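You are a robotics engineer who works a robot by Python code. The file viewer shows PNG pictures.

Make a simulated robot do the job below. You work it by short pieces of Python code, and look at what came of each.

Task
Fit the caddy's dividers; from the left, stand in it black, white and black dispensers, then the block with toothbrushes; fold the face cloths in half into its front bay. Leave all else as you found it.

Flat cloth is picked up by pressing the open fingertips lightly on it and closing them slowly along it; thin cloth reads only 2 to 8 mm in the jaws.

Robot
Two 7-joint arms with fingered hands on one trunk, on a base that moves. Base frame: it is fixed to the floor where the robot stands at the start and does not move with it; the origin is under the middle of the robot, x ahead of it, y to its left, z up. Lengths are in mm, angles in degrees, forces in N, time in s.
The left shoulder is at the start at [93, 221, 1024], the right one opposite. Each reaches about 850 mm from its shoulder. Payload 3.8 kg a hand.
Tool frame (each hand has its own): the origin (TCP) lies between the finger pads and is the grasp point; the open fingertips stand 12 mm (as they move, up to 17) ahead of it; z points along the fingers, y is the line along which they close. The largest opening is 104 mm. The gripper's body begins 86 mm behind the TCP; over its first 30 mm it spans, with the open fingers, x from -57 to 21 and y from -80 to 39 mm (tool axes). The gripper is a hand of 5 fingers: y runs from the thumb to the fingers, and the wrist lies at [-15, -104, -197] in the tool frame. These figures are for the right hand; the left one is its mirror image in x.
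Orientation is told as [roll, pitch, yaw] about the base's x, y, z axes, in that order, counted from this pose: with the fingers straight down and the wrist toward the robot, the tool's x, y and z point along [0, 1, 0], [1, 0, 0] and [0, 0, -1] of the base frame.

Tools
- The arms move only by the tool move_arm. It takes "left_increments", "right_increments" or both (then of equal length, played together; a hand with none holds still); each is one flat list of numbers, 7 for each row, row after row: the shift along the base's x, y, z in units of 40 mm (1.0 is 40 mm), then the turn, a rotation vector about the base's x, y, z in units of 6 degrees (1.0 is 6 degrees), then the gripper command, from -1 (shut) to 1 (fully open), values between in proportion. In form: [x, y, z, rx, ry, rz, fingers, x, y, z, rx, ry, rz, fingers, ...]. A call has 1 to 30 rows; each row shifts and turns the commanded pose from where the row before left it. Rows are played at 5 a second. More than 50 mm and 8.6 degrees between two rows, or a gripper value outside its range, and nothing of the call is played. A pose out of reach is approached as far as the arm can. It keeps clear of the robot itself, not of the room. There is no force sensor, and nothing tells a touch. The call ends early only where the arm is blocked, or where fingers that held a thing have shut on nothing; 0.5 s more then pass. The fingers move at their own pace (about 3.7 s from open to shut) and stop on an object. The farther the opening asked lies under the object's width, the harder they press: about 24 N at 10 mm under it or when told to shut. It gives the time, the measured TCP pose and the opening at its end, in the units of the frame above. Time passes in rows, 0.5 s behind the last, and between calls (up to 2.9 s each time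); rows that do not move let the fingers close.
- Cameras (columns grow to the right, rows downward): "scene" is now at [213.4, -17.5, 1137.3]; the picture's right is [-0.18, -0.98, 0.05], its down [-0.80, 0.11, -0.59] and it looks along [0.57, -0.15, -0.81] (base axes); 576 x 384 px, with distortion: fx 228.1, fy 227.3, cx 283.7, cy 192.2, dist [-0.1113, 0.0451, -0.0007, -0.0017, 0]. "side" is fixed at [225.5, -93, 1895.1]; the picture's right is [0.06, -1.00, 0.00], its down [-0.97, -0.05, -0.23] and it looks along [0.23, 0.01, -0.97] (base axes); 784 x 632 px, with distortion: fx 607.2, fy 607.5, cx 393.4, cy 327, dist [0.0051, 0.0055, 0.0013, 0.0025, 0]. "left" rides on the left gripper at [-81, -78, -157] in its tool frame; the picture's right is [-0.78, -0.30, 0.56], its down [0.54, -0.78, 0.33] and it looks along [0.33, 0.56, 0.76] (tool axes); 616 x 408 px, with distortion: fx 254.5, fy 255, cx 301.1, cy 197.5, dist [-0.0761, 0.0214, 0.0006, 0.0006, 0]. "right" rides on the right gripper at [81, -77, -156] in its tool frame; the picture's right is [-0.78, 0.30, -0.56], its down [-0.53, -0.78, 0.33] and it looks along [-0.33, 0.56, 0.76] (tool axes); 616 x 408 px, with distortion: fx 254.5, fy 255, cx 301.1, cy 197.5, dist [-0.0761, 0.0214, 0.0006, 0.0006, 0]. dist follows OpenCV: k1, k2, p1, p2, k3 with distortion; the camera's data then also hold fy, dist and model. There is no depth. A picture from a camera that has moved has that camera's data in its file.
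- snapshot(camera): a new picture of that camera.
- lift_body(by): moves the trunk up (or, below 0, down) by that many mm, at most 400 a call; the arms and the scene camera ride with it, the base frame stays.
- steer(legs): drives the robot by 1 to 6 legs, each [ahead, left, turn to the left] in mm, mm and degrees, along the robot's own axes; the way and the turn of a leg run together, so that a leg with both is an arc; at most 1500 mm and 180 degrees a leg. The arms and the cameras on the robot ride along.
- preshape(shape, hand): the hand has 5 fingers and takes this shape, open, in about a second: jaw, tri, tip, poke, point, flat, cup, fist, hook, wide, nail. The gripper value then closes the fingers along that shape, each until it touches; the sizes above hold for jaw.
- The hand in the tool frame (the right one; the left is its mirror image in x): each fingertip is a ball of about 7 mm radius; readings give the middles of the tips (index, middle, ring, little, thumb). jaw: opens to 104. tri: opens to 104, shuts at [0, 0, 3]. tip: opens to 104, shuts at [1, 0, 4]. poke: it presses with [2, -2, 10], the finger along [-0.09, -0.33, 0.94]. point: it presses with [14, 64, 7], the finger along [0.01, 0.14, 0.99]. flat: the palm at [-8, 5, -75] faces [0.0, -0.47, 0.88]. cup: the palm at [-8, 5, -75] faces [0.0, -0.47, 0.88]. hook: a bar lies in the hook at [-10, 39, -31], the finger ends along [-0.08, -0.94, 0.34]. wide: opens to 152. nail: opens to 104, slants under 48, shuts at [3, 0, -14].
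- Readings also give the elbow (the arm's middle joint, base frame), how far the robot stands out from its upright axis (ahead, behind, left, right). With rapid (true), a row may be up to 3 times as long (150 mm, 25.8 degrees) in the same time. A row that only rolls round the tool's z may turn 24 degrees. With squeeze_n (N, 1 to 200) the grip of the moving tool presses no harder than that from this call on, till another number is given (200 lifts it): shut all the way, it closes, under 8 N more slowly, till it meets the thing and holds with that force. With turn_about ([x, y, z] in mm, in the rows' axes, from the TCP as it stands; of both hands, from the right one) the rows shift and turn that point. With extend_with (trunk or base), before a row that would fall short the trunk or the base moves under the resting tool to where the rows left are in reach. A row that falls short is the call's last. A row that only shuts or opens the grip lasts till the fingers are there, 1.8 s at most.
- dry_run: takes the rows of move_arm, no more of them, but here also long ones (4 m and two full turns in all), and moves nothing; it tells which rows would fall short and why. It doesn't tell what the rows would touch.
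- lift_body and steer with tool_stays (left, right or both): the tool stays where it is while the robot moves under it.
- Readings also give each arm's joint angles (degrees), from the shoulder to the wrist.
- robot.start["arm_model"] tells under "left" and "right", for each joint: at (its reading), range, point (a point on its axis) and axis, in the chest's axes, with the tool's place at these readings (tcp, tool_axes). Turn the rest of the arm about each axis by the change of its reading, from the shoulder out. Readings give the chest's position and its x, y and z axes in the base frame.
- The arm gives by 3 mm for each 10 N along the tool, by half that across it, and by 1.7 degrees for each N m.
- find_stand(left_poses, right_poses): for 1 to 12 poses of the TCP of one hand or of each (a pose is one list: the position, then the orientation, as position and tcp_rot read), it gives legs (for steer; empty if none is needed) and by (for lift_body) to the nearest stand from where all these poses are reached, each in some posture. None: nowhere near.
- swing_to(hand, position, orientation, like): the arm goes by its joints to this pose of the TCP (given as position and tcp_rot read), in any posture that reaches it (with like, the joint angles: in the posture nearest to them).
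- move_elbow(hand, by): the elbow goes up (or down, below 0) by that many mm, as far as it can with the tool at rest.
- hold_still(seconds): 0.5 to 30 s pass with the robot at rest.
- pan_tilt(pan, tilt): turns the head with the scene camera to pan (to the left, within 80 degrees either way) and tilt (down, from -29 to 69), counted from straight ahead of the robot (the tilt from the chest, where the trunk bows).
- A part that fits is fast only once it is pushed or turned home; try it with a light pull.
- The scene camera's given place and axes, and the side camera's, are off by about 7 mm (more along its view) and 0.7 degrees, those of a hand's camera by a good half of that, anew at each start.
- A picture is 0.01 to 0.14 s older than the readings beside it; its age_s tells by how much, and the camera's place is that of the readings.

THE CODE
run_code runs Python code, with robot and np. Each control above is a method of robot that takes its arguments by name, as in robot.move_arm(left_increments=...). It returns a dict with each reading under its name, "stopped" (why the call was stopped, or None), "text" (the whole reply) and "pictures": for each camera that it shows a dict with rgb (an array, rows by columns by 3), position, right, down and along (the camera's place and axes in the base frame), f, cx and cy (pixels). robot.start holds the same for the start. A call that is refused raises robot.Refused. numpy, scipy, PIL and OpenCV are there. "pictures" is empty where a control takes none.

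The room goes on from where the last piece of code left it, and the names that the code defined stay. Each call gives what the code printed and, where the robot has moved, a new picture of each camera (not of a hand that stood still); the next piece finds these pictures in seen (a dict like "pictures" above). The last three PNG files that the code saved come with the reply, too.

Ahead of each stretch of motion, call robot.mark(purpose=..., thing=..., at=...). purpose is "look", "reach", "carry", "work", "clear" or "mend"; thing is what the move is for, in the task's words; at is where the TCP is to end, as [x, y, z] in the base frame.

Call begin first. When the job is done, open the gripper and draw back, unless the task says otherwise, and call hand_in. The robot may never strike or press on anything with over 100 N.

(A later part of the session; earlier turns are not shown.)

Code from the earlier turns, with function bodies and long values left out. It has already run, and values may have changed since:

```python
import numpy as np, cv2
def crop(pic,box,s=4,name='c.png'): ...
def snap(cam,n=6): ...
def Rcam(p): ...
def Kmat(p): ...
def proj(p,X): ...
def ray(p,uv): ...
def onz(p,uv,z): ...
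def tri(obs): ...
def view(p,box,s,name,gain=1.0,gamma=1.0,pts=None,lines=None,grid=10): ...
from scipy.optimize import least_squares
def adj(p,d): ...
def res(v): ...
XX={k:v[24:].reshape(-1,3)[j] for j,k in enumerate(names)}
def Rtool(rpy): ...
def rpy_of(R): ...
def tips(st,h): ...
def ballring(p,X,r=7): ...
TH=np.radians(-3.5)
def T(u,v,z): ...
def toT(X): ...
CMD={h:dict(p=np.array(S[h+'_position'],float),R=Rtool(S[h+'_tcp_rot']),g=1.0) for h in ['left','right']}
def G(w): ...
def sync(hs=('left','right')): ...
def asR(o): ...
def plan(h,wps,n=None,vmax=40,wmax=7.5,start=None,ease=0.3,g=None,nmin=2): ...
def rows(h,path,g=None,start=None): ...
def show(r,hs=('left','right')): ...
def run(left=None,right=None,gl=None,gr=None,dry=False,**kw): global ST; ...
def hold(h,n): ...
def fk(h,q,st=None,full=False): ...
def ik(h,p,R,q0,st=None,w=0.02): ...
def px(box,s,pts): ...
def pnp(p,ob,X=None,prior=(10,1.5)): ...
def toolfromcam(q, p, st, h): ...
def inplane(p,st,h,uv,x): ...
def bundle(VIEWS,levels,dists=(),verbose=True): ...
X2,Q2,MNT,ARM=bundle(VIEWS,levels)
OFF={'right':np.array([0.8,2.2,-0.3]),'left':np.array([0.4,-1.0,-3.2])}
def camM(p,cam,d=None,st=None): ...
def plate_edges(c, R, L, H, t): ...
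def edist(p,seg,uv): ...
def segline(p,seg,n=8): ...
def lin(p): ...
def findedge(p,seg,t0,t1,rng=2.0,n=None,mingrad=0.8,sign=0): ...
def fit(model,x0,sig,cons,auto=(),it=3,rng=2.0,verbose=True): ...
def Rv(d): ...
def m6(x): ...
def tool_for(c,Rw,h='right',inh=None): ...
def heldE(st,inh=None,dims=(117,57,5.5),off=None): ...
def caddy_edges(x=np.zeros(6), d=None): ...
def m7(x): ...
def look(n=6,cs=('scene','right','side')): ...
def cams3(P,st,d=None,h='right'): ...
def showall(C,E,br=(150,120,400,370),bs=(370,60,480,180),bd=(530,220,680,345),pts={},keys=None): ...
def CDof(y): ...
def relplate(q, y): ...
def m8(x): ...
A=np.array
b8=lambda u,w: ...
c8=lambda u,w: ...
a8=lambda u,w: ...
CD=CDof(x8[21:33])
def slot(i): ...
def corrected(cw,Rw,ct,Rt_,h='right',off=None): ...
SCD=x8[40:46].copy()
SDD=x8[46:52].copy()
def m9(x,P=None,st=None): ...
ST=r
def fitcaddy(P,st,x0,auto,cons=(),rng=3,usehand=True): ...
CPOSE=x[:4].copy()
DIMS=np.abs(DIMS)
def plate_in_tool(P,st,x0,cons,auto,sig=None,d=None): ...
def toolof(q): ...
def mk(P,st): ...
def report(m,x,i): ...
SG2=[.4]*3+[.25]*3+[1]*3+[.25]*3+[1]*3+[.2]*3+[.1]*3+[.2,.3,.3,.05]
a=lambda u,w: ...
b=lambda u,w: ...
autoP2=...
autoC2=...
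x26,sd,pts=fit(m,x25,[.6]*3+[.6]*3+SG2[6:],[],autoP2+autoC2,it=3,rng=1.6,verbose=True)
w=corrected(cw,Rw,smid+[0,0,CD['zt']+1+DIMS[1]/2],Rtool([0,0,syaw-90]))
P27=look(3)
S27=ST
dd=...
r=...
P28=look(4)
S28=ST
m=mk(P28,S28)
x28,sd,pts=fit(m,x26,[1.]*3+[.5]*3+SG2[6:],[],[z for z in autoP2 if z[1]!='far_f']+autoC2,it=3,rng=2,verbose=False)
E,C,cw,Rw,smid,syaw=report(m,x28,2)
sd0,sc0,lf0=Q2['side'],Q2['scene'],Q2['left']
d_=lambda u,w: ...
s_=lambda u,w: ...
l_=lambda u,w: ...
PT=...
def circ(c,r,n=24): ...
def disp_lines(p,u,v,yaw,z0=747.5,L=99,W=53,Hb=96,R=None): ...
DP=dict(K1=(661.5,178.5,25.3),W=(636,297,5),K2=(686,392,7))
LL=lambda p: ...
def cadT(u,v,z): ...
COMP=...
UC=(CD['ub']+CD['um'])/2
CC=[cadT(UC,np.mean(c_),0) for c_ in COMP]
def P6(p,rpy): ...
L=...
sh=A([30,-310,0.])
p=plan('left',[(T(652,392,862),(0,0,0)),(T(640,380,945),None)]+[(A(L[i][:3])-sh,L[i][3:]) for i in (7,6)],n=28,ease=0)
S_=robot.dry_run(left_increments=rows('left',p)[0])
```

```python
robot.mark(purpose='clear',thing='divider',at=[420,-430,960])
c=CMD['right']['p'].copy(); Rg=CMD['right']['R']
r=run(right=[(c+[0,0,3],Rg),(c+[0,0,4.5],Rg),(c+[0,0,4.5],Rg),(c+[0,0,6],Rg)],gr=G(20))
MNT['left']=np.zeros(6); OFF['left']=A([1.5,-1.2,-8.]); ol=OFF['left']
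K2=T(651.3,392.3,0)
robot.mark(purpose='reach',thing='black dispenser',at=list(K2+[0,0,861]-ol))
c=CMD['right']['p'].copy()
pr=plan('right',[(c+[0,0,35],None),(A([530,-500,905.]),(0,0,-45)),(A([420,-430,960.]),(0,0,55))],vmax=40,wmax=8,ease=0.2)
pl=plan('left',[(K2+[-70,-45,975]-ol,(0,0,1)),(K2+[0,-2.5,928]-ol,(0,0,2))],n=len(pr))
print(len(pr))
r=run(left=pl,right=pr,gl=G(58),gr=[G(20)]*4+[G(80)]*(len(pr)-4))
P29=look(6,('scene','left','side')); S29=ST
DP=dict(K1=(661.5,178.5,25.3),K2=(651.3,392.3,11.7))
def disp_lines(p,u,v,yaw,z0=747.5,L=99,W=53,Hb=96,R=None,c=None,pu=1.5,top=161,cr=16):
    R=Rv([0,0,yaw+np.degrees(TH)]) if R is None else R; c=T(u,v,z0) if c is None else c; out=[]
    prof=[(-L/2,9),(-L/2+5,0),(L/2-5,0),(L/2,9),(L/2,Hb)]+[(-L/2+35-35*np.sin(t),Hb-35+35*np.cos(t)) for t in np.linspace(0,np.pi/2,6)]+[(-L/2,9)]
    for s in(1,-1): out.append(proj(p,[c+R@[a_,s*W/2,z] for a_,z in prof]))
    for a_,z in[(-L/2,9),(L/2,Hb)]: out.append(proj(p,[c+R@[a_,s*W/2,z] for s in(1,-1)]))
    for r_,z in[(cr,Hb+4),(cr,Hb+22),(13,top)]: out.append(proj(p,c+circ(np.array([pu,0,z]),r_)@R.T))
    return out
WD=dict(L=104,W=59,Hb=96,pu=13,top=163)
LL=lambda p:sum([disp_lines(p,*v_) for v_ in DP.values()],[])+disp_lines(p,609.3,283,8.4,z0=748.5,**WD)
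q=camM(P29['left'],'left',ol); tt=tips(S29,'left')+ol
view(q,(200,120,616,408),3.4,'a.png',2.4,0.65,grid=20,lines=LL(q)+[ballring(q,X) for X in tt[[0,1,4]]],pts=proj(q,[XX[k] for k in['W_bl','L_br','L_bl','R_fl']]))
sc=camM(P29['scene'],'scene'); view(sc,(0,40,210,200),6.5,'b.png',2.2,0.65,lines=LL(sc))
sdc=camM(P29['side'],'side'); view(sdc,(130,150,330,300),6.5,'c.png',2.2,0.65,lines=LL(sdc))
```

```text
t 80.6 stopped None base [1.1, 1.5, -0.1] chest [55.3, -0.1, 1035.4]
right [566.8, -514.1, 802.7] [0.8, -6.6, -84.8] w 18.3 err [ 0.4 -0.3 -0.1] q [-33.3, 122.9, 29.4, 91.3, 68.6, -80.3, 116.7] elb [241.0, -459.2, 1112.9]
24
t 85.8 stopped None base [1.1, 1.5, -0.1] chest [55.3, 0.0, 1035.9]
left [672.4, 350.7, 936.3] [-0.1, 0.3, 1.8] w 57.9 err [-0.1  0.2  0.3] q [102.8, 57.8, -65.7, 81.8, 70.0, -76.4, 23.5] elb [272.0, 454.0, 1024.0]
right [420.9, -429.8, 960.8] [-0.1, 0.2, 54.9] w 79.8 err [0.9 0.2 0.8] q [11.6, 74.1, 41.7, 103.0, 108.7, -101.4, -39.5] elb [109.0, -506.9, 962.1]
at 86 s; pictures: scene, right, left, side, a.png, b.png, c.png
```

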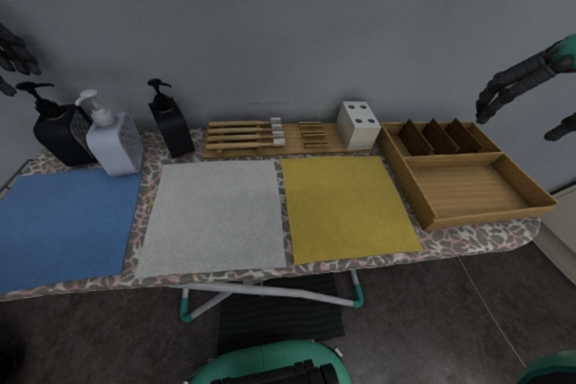

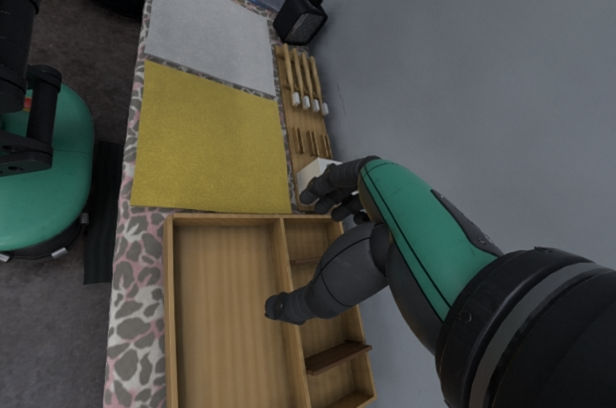

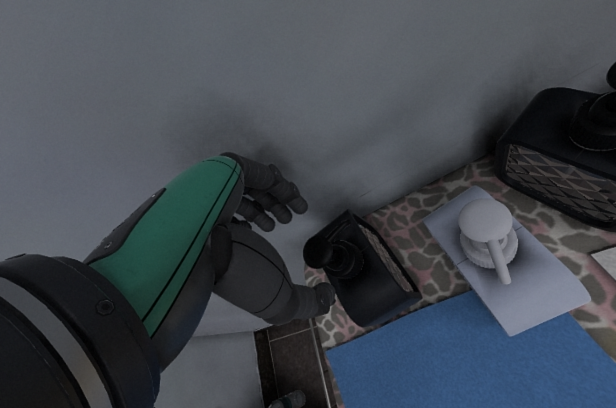

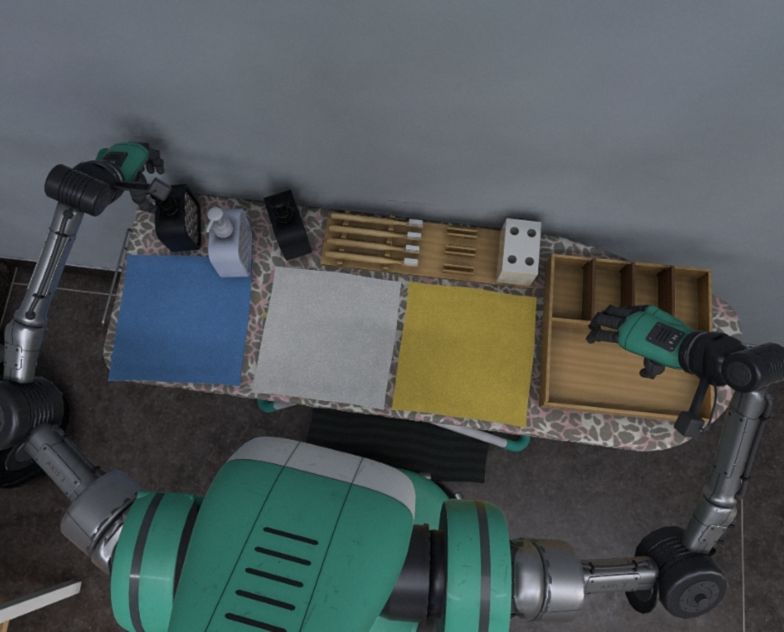

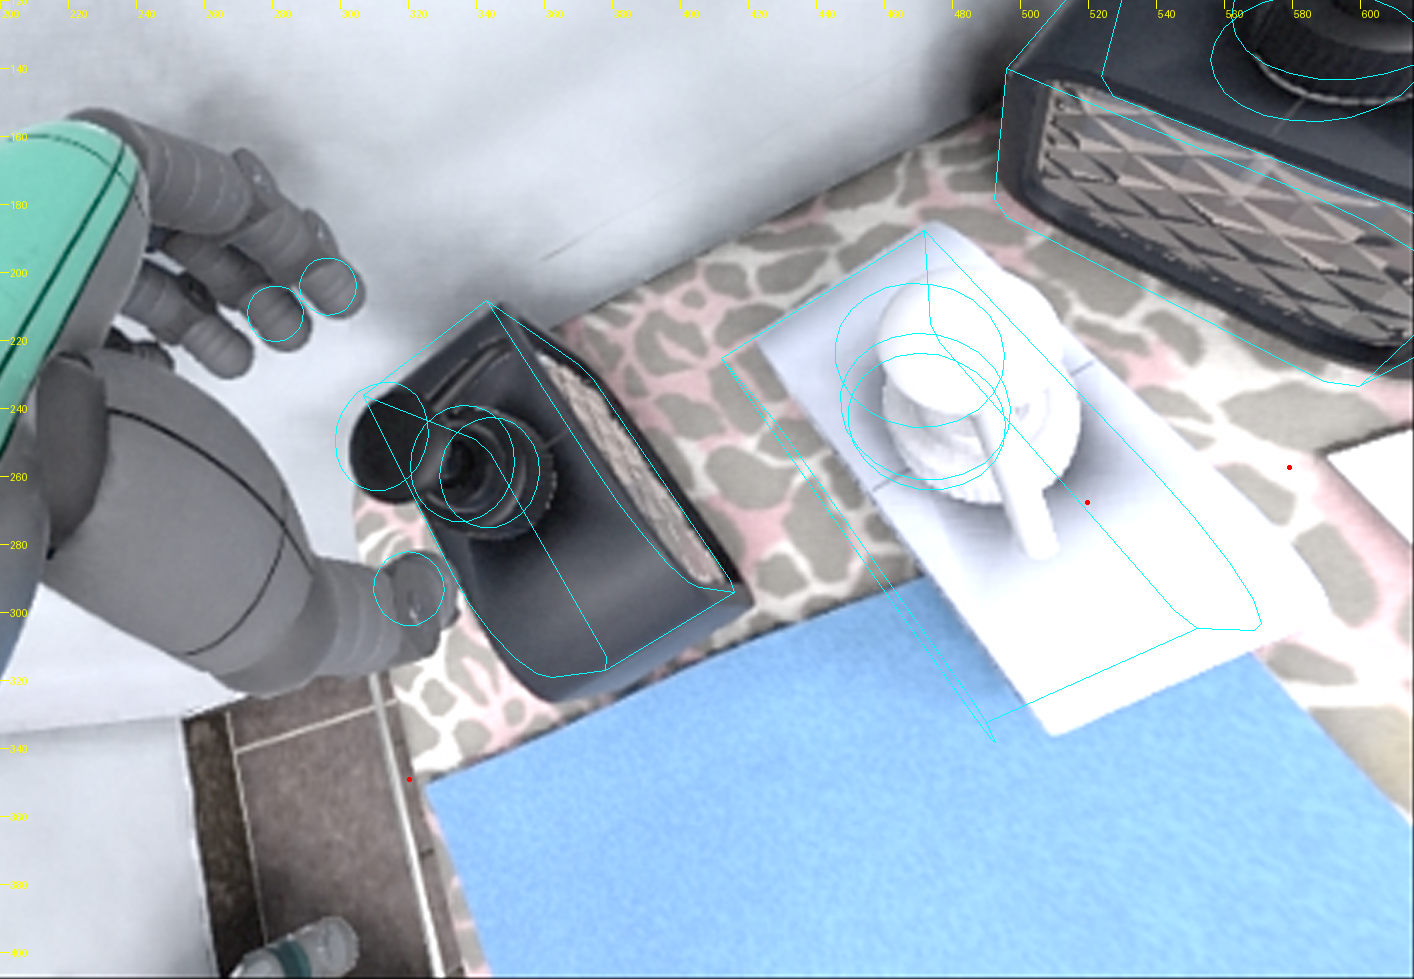

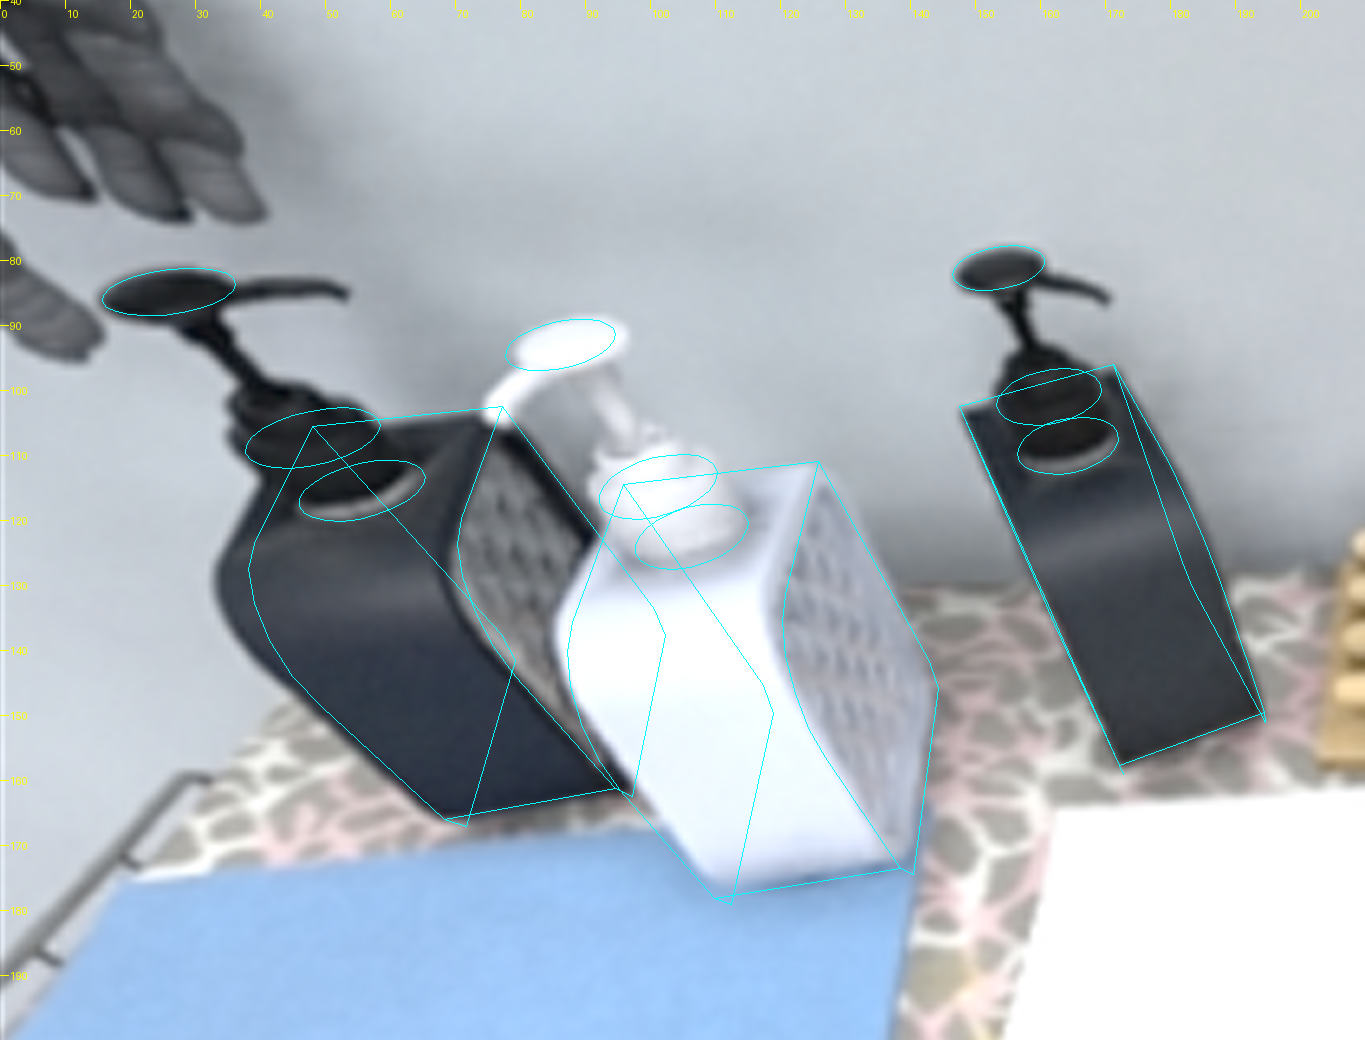

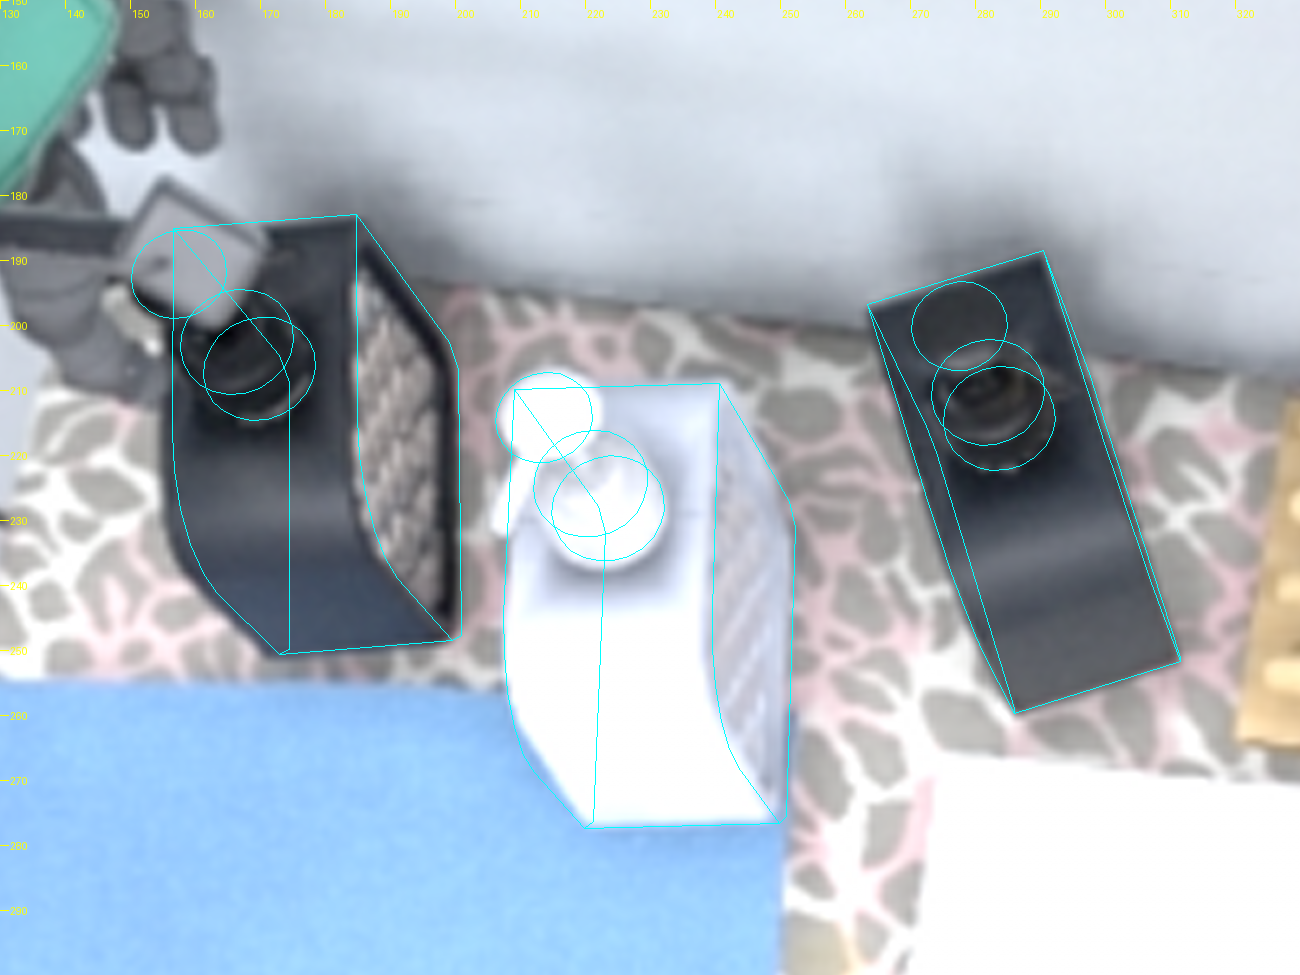

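```python
XX['K2_top'],e=tri([(sc,(26,84.8)),(sdc,(157.3,192.8))]); print(toT(XX['K2_top']),e)
XX['Wd_top'],e=tri([(sc,(87.4,92.8)),(sdc,(215,213.4))]); print(toT(XX['Wd_top']),e)
XX['Wd_noz'],e=tri([(sc,(76.4,103)),(sdc,(207,231))]); print(toT(XX['Wd_noz']),e)
ob=px((200,120),3.4,dict(L_bl=(426,787),W_bl=(1327,456),K1_bl=(1006,68),K2_top=(397,446),Wd_top=(945,340),Wd_noz=(1042,545)))
def pnpT(p,st,h,ob,prior=(6,0.8),d0=None):
    ks=list(ob); X=A([XX[k] for k in ks]); B=A([ob[k] for k in ks]); d0=np.r_[OFF[h],0,0,0] if d0 is None else d0
    s=least_squares(lambda d: np.r_[((proj(camM(p,h,d,st),X)-B)/0.6).ravel(),(d-d0)[:3]/prior[0],(d-d0)[3:]/prior[1]],d0,loss='soft_l1')
    q=camM(p,h,s.x,st); print('d',np.round(s.x,2).tolist(),{k:np.round(e,1).tolist() for k,e in zip(ks,proj(q,X)-B)}); return s.x,q
dL,q=pnpT(P29['left'],S29,'left',ob)
tt=A(S29['left_position'])+dL[:3]+A(S29['left_fingertips'])@(Rv(dL[3:])@Rtool(S29['left_tcp_rot'])).T; print(toT(tt))
view(q,(200,120,616,408),3.4,'a.png',1.8,0.65,grid=20,lines=LL(q)+[ballring(q,X) for X in tt[[0,1,4]]])
view(sc,(0,30,110,130),9,'b.png',2.2,0.65,lines=[ballring(sc,X) for X in tt])
view(sdc,(110,130,200,230),10,'c.png',2.2,0.65,lines=[ballring(sdc,X) for X in tt])
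```

```text
[651.4 392.2 909.2] [array([-0.3,  0. ]), array([ 0.2, -0.1])]
[623.9 283.6 910.9] [array([ 0.3, -0.1]), array([-0.3,  0.1])]
[590.6 289.7 911.5] [array([-0.7,  0.2]), array([ 0.6, -0.3])]
d [5.69, 2.06, -9.3, 0.75, 0.28, -0.77] {'L_bl': [0.5, 0.3], 'W_bl': [-0.8, 0.7], 'K1_bl': [6.6, -1.7], 'K2_top': [-0.3, 0.5], 'Wd_top': [1.4, 0.1], 'Wd_noz': [-2.9, -0.6]}
[[691.3 391.3 921.8]
 [691.7 407.3 922.9]
 [690.8 423.8 927.4]
 [689.7 439.1 938.9]
 [617.8 390.4 924.7]]
at 86 s; pictures: a.png, b.png, c.png
```

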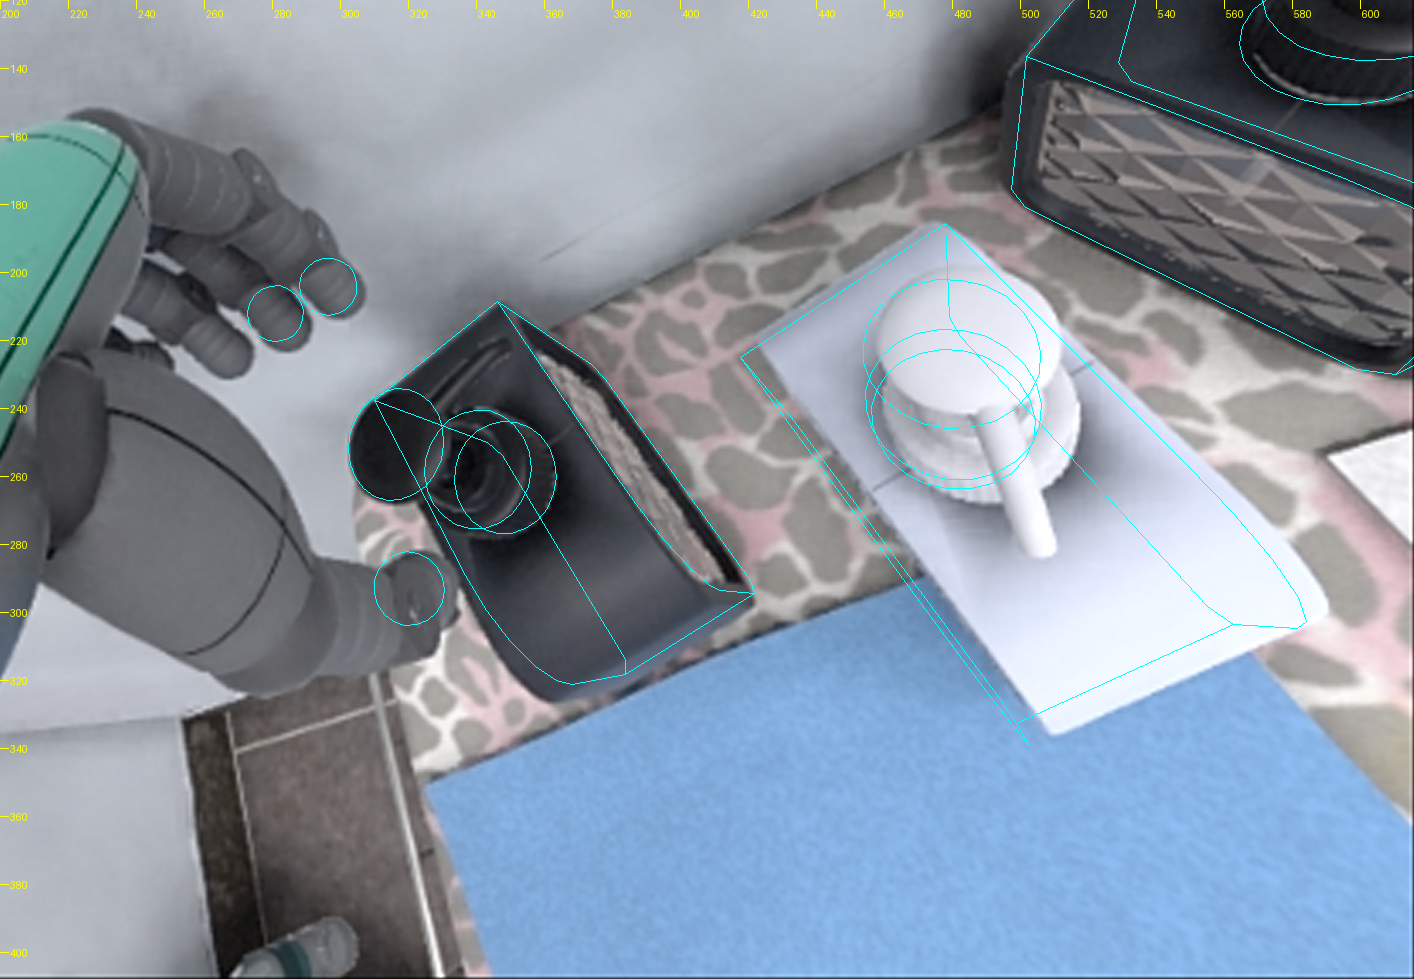

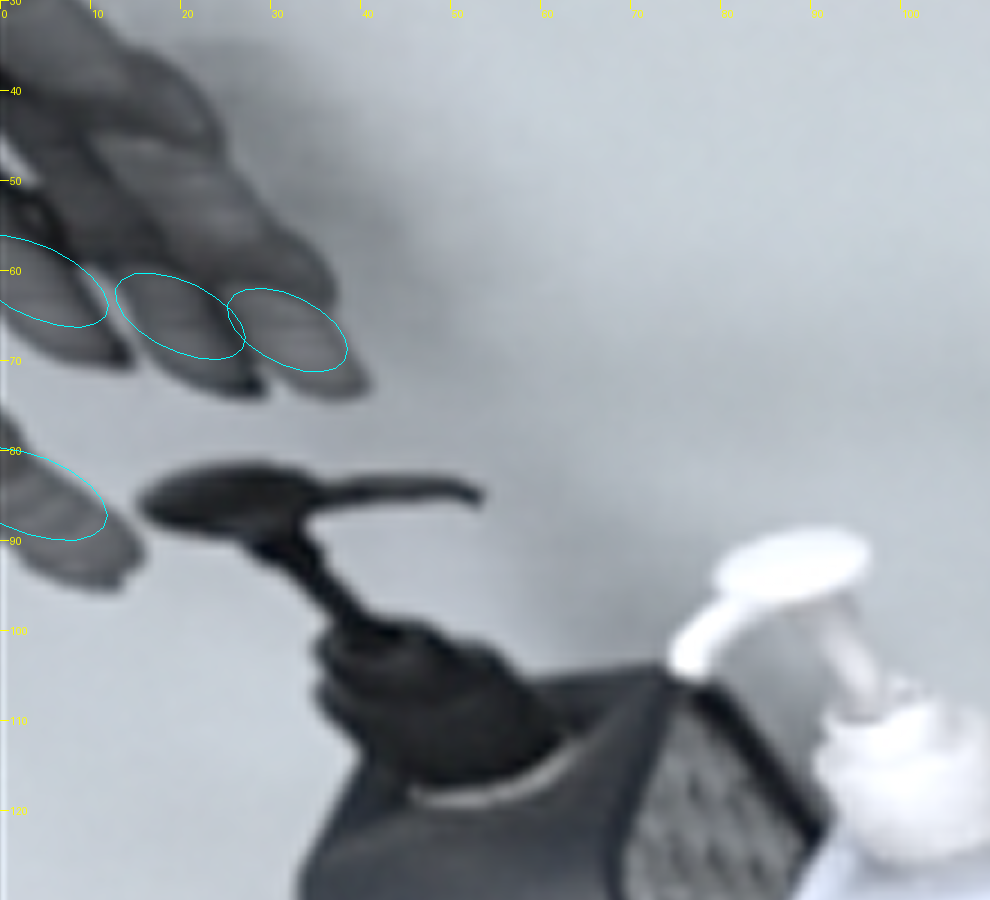

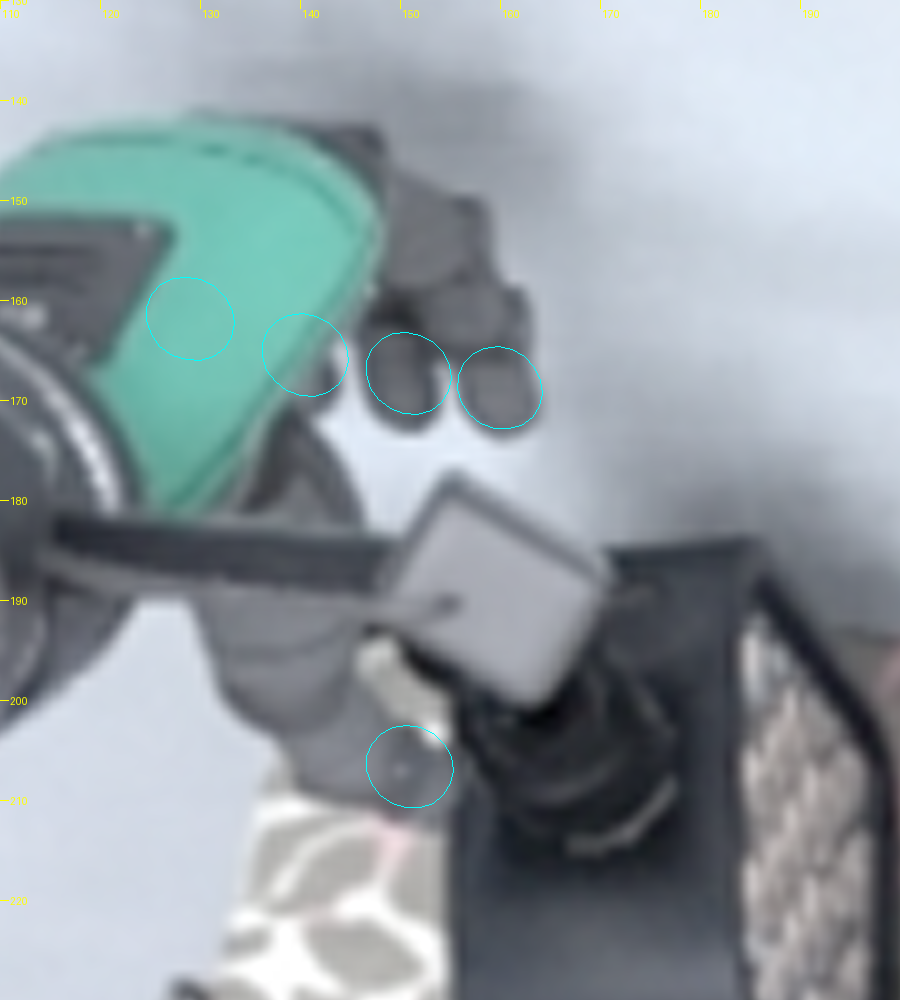

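```python
import inspect, time
L=look(4,('scene','left','side'))
view(L['scene'],(0,0,576,384),2,'a.png',grid=50)
view(L['left'],(0,0,616,408),2,'b.png',grid=50)
view(L['side'],(0,0,784,632),1.5,'c.png',grid=50)
print(dL)
```

```text
[ 5.7  2.1 -9.3  0.7  0.3 -0.8]
at 86 s; pictures: a.png, b.png, c.png
```

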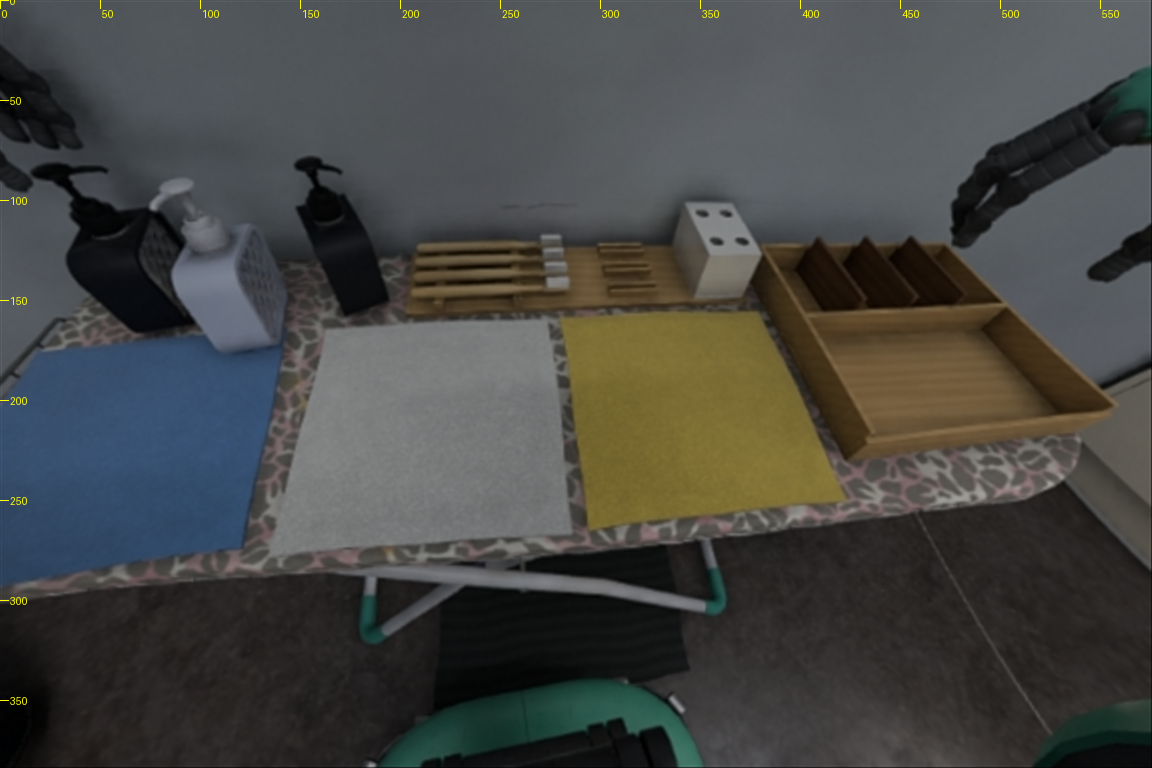

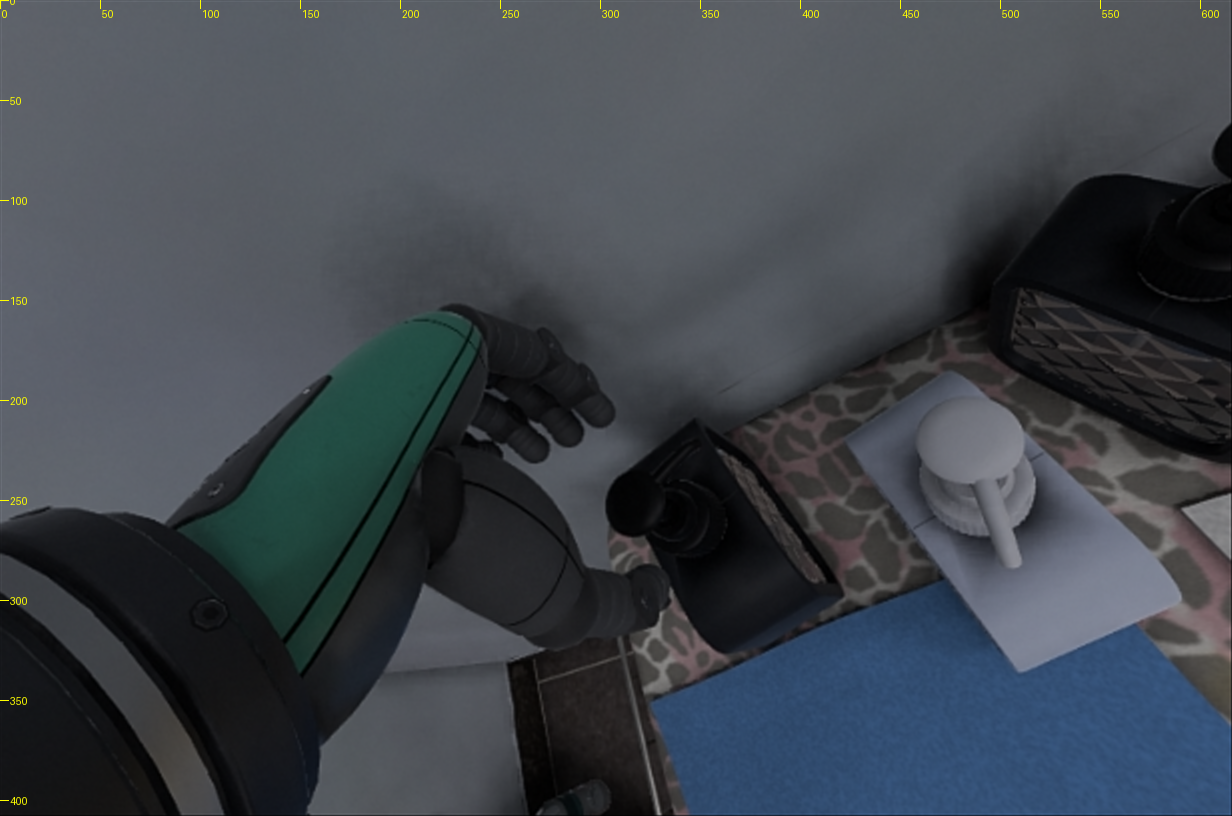

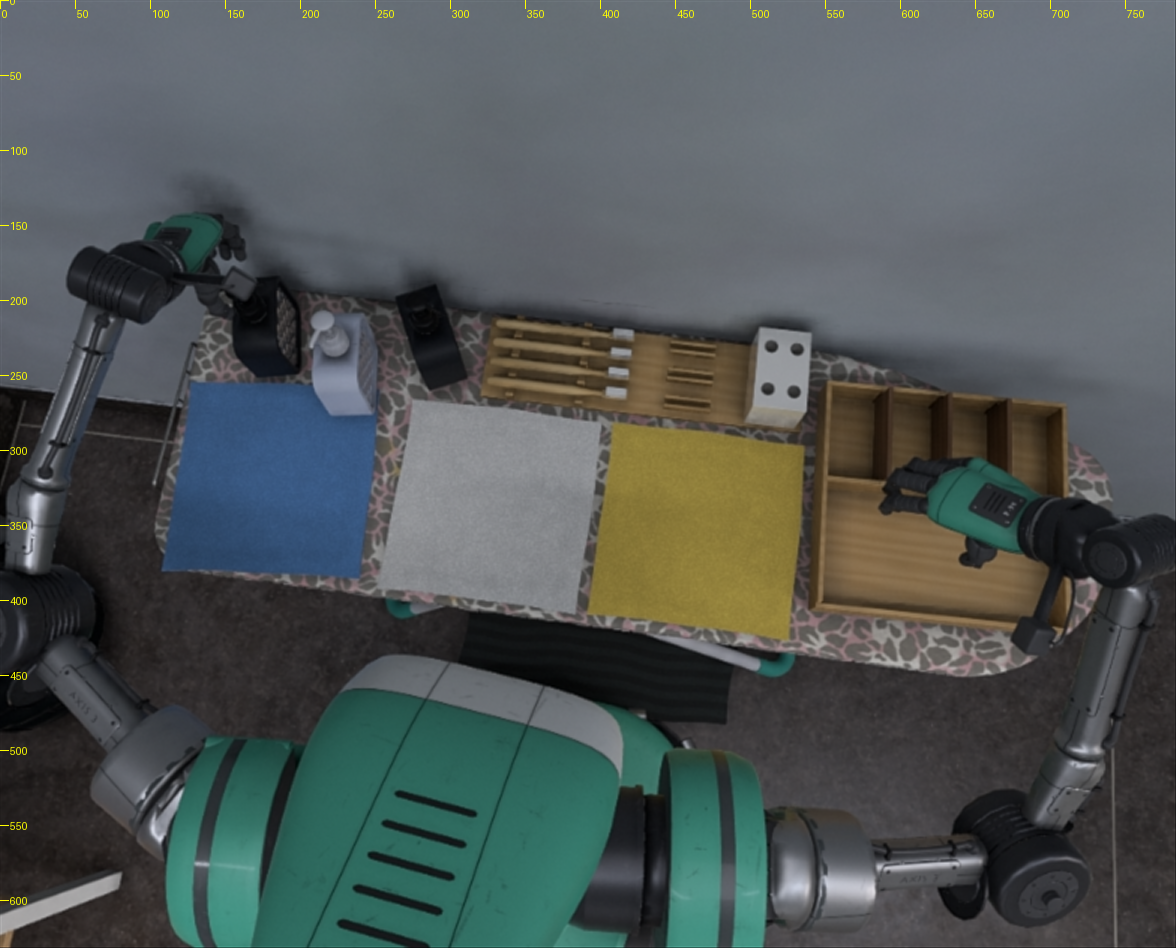

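```python
OFF['left']=A(dL[:3])
qL=camM(L['left'],'left',dL); qS=camM(L['scene'],'scene') if 'scene' in MNT else None
print(SCD,SDD,MNT)
view(L['left'],(270,180,430,340),6,'a.png',gain=3,gamma=0.6)
view(L['scene'],(0,50,110,180),7,'b.png',gain=2.5,gamma=0.6)
view(L['side'],(110,140,260,290),6,'c.png',gain=2.5,gamma=0.6)
```

```text
[-0.7  4.2 -0.2 -0.3 -0.1 -0.1] [ 1.1 -0.7 -1.3 -0.  -0.   0. ] {'side': array([ 0.4,  0.6, -1.6, -0.3, -0.1, -0.2]), 'scene': array([-0.5, -3.6,  3.9, -0.2,  0.4, -0.1]), 'left': array([0., 0., 0., 0., 0., 0.]), 'right': array([ -1.3,   0.6, -11.2,   0.8,   0.3,  -0.7])}
at 86 s; pictures: a.png, b.png, c.png
```

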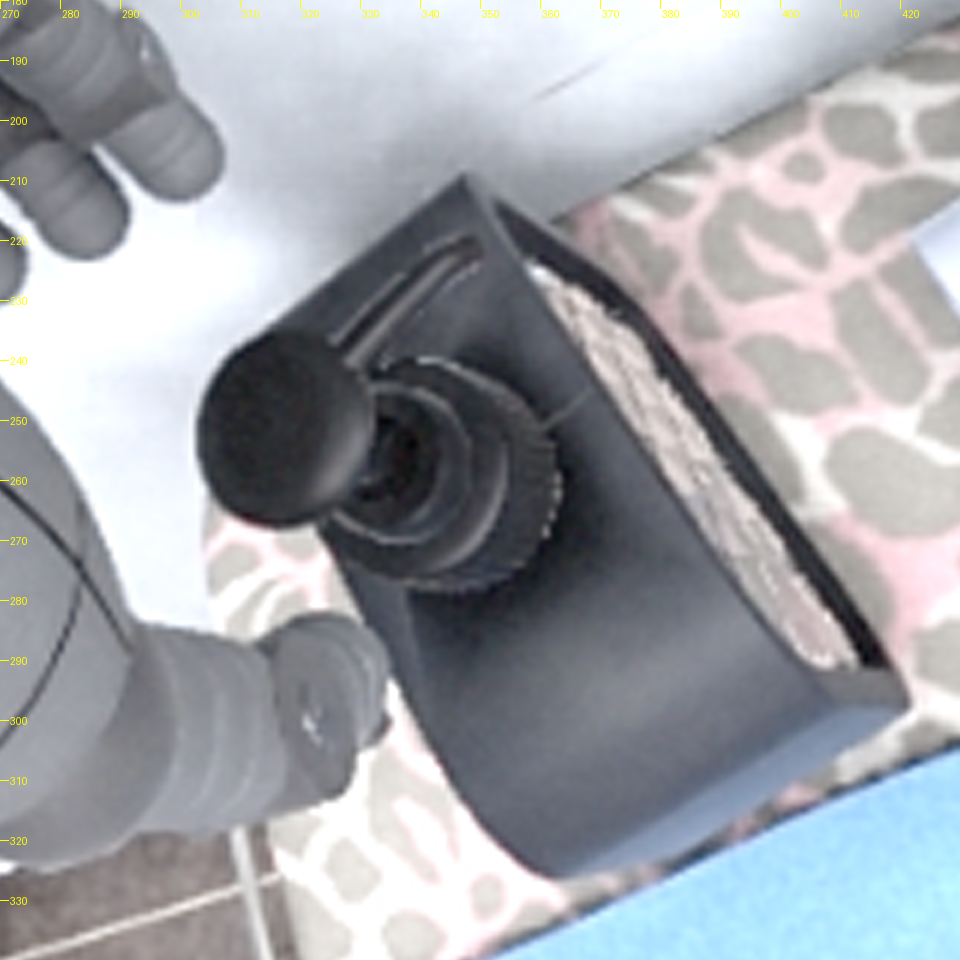

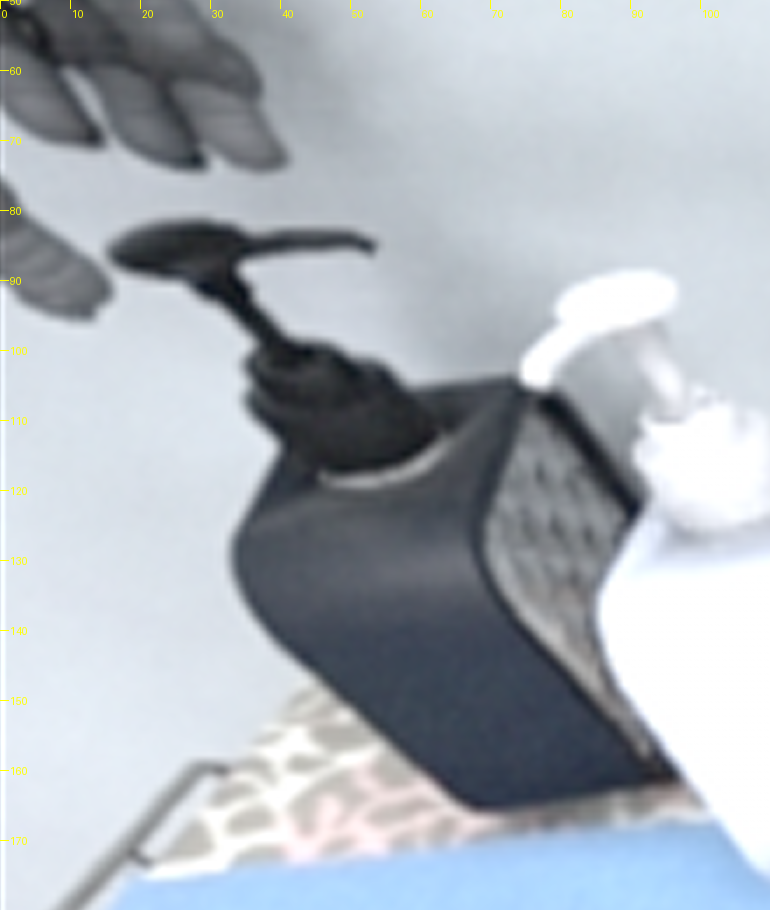

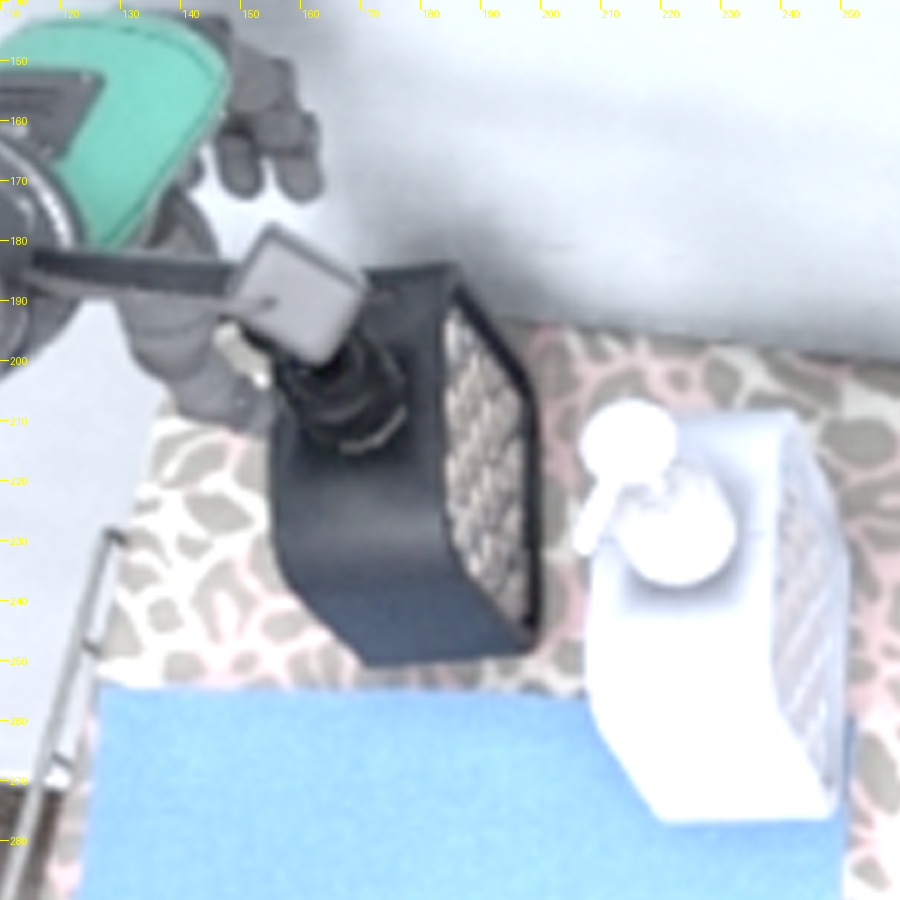

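```python
C3=cams3(L,ST,dL,'left')
X,e=tri([(C3['r'],(349,221.5)),(C3['s'],(53,84.7))]); print('nozzle',toT(X),e)
X,e=tri([(C3['r'],(317.5,251)),(C3['s'],(26,84.5))]); print('head',toT(X),e)
print('tips true',toT(tips(ST,'left')+OFF['left']))
print('collar bottom', toT(onz(C3['r'],(343.5,259),848)))
print(DP, WD)
```

```text
nozzle [663.5 360.  904.8] [array([-0.2,  0.4]), array([ 0.2, -0.1])]
head [651.2 390.9 909.9] [array([-0.1,  0.1]), array([ 0.1, -0. ])]
tips true [[691.4 391.7 922. ]
 [691.5 407.7 922.9]
 [690.4 424.3 927.3]
 [689.  439.7 938.5]
 [617.8 389.9 924.5]]
collar bottom [655.6 396.6 848. ]
{'K1': (661.5, 178.5, 25.3), 'K2': (651.3, 392.3, 11.7)} {'L': 104, 'W': 59, 'Hb': 96, 'pu': 13, 'top': 163}
at 86 s; pictures: none, as the robot has not moved
```

```python
tgt=T(651.3,389.8,863)-OFF['left']
print(tgt, CMD['left']['p'])
robot.mark(purpose='reach',thing='black dispenser',at=[float(x) for x in tgt])
mid=tgt+A([0,0,45])
p=plan('left',[(mid,None),(tgt,None)],vmax=16)
print(len(p))
r=run(left=p)
L=look(3,('scene','left','side'))
view(L['left'],(200,120,460,380),4,'a.png',gain=3,gamma=0.6)
view(L['scene'],(0,50,110,180),7,'b.png',gain=2.5,gamma=0.6)
```

```text
[668.2 347.3 872.3] [672.5 350.5 936. ]
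6
t 87.5 stopped None base [1.1, 1.5, -0.1] chest [54.2, -0.6, 1036.1]
left [668.3, 347.4, 876.4] [-0.1, -0.4, 1.9] w 58.2 err [0.1 0.1 4.1] q [97.2, 61.2, -69.0, 86.7, 68.0, -68.4, 27.4] elb [256.9, 464.1, 1006.9]
at 87 s; pictures: scene, left, side, a.png, b.png
```

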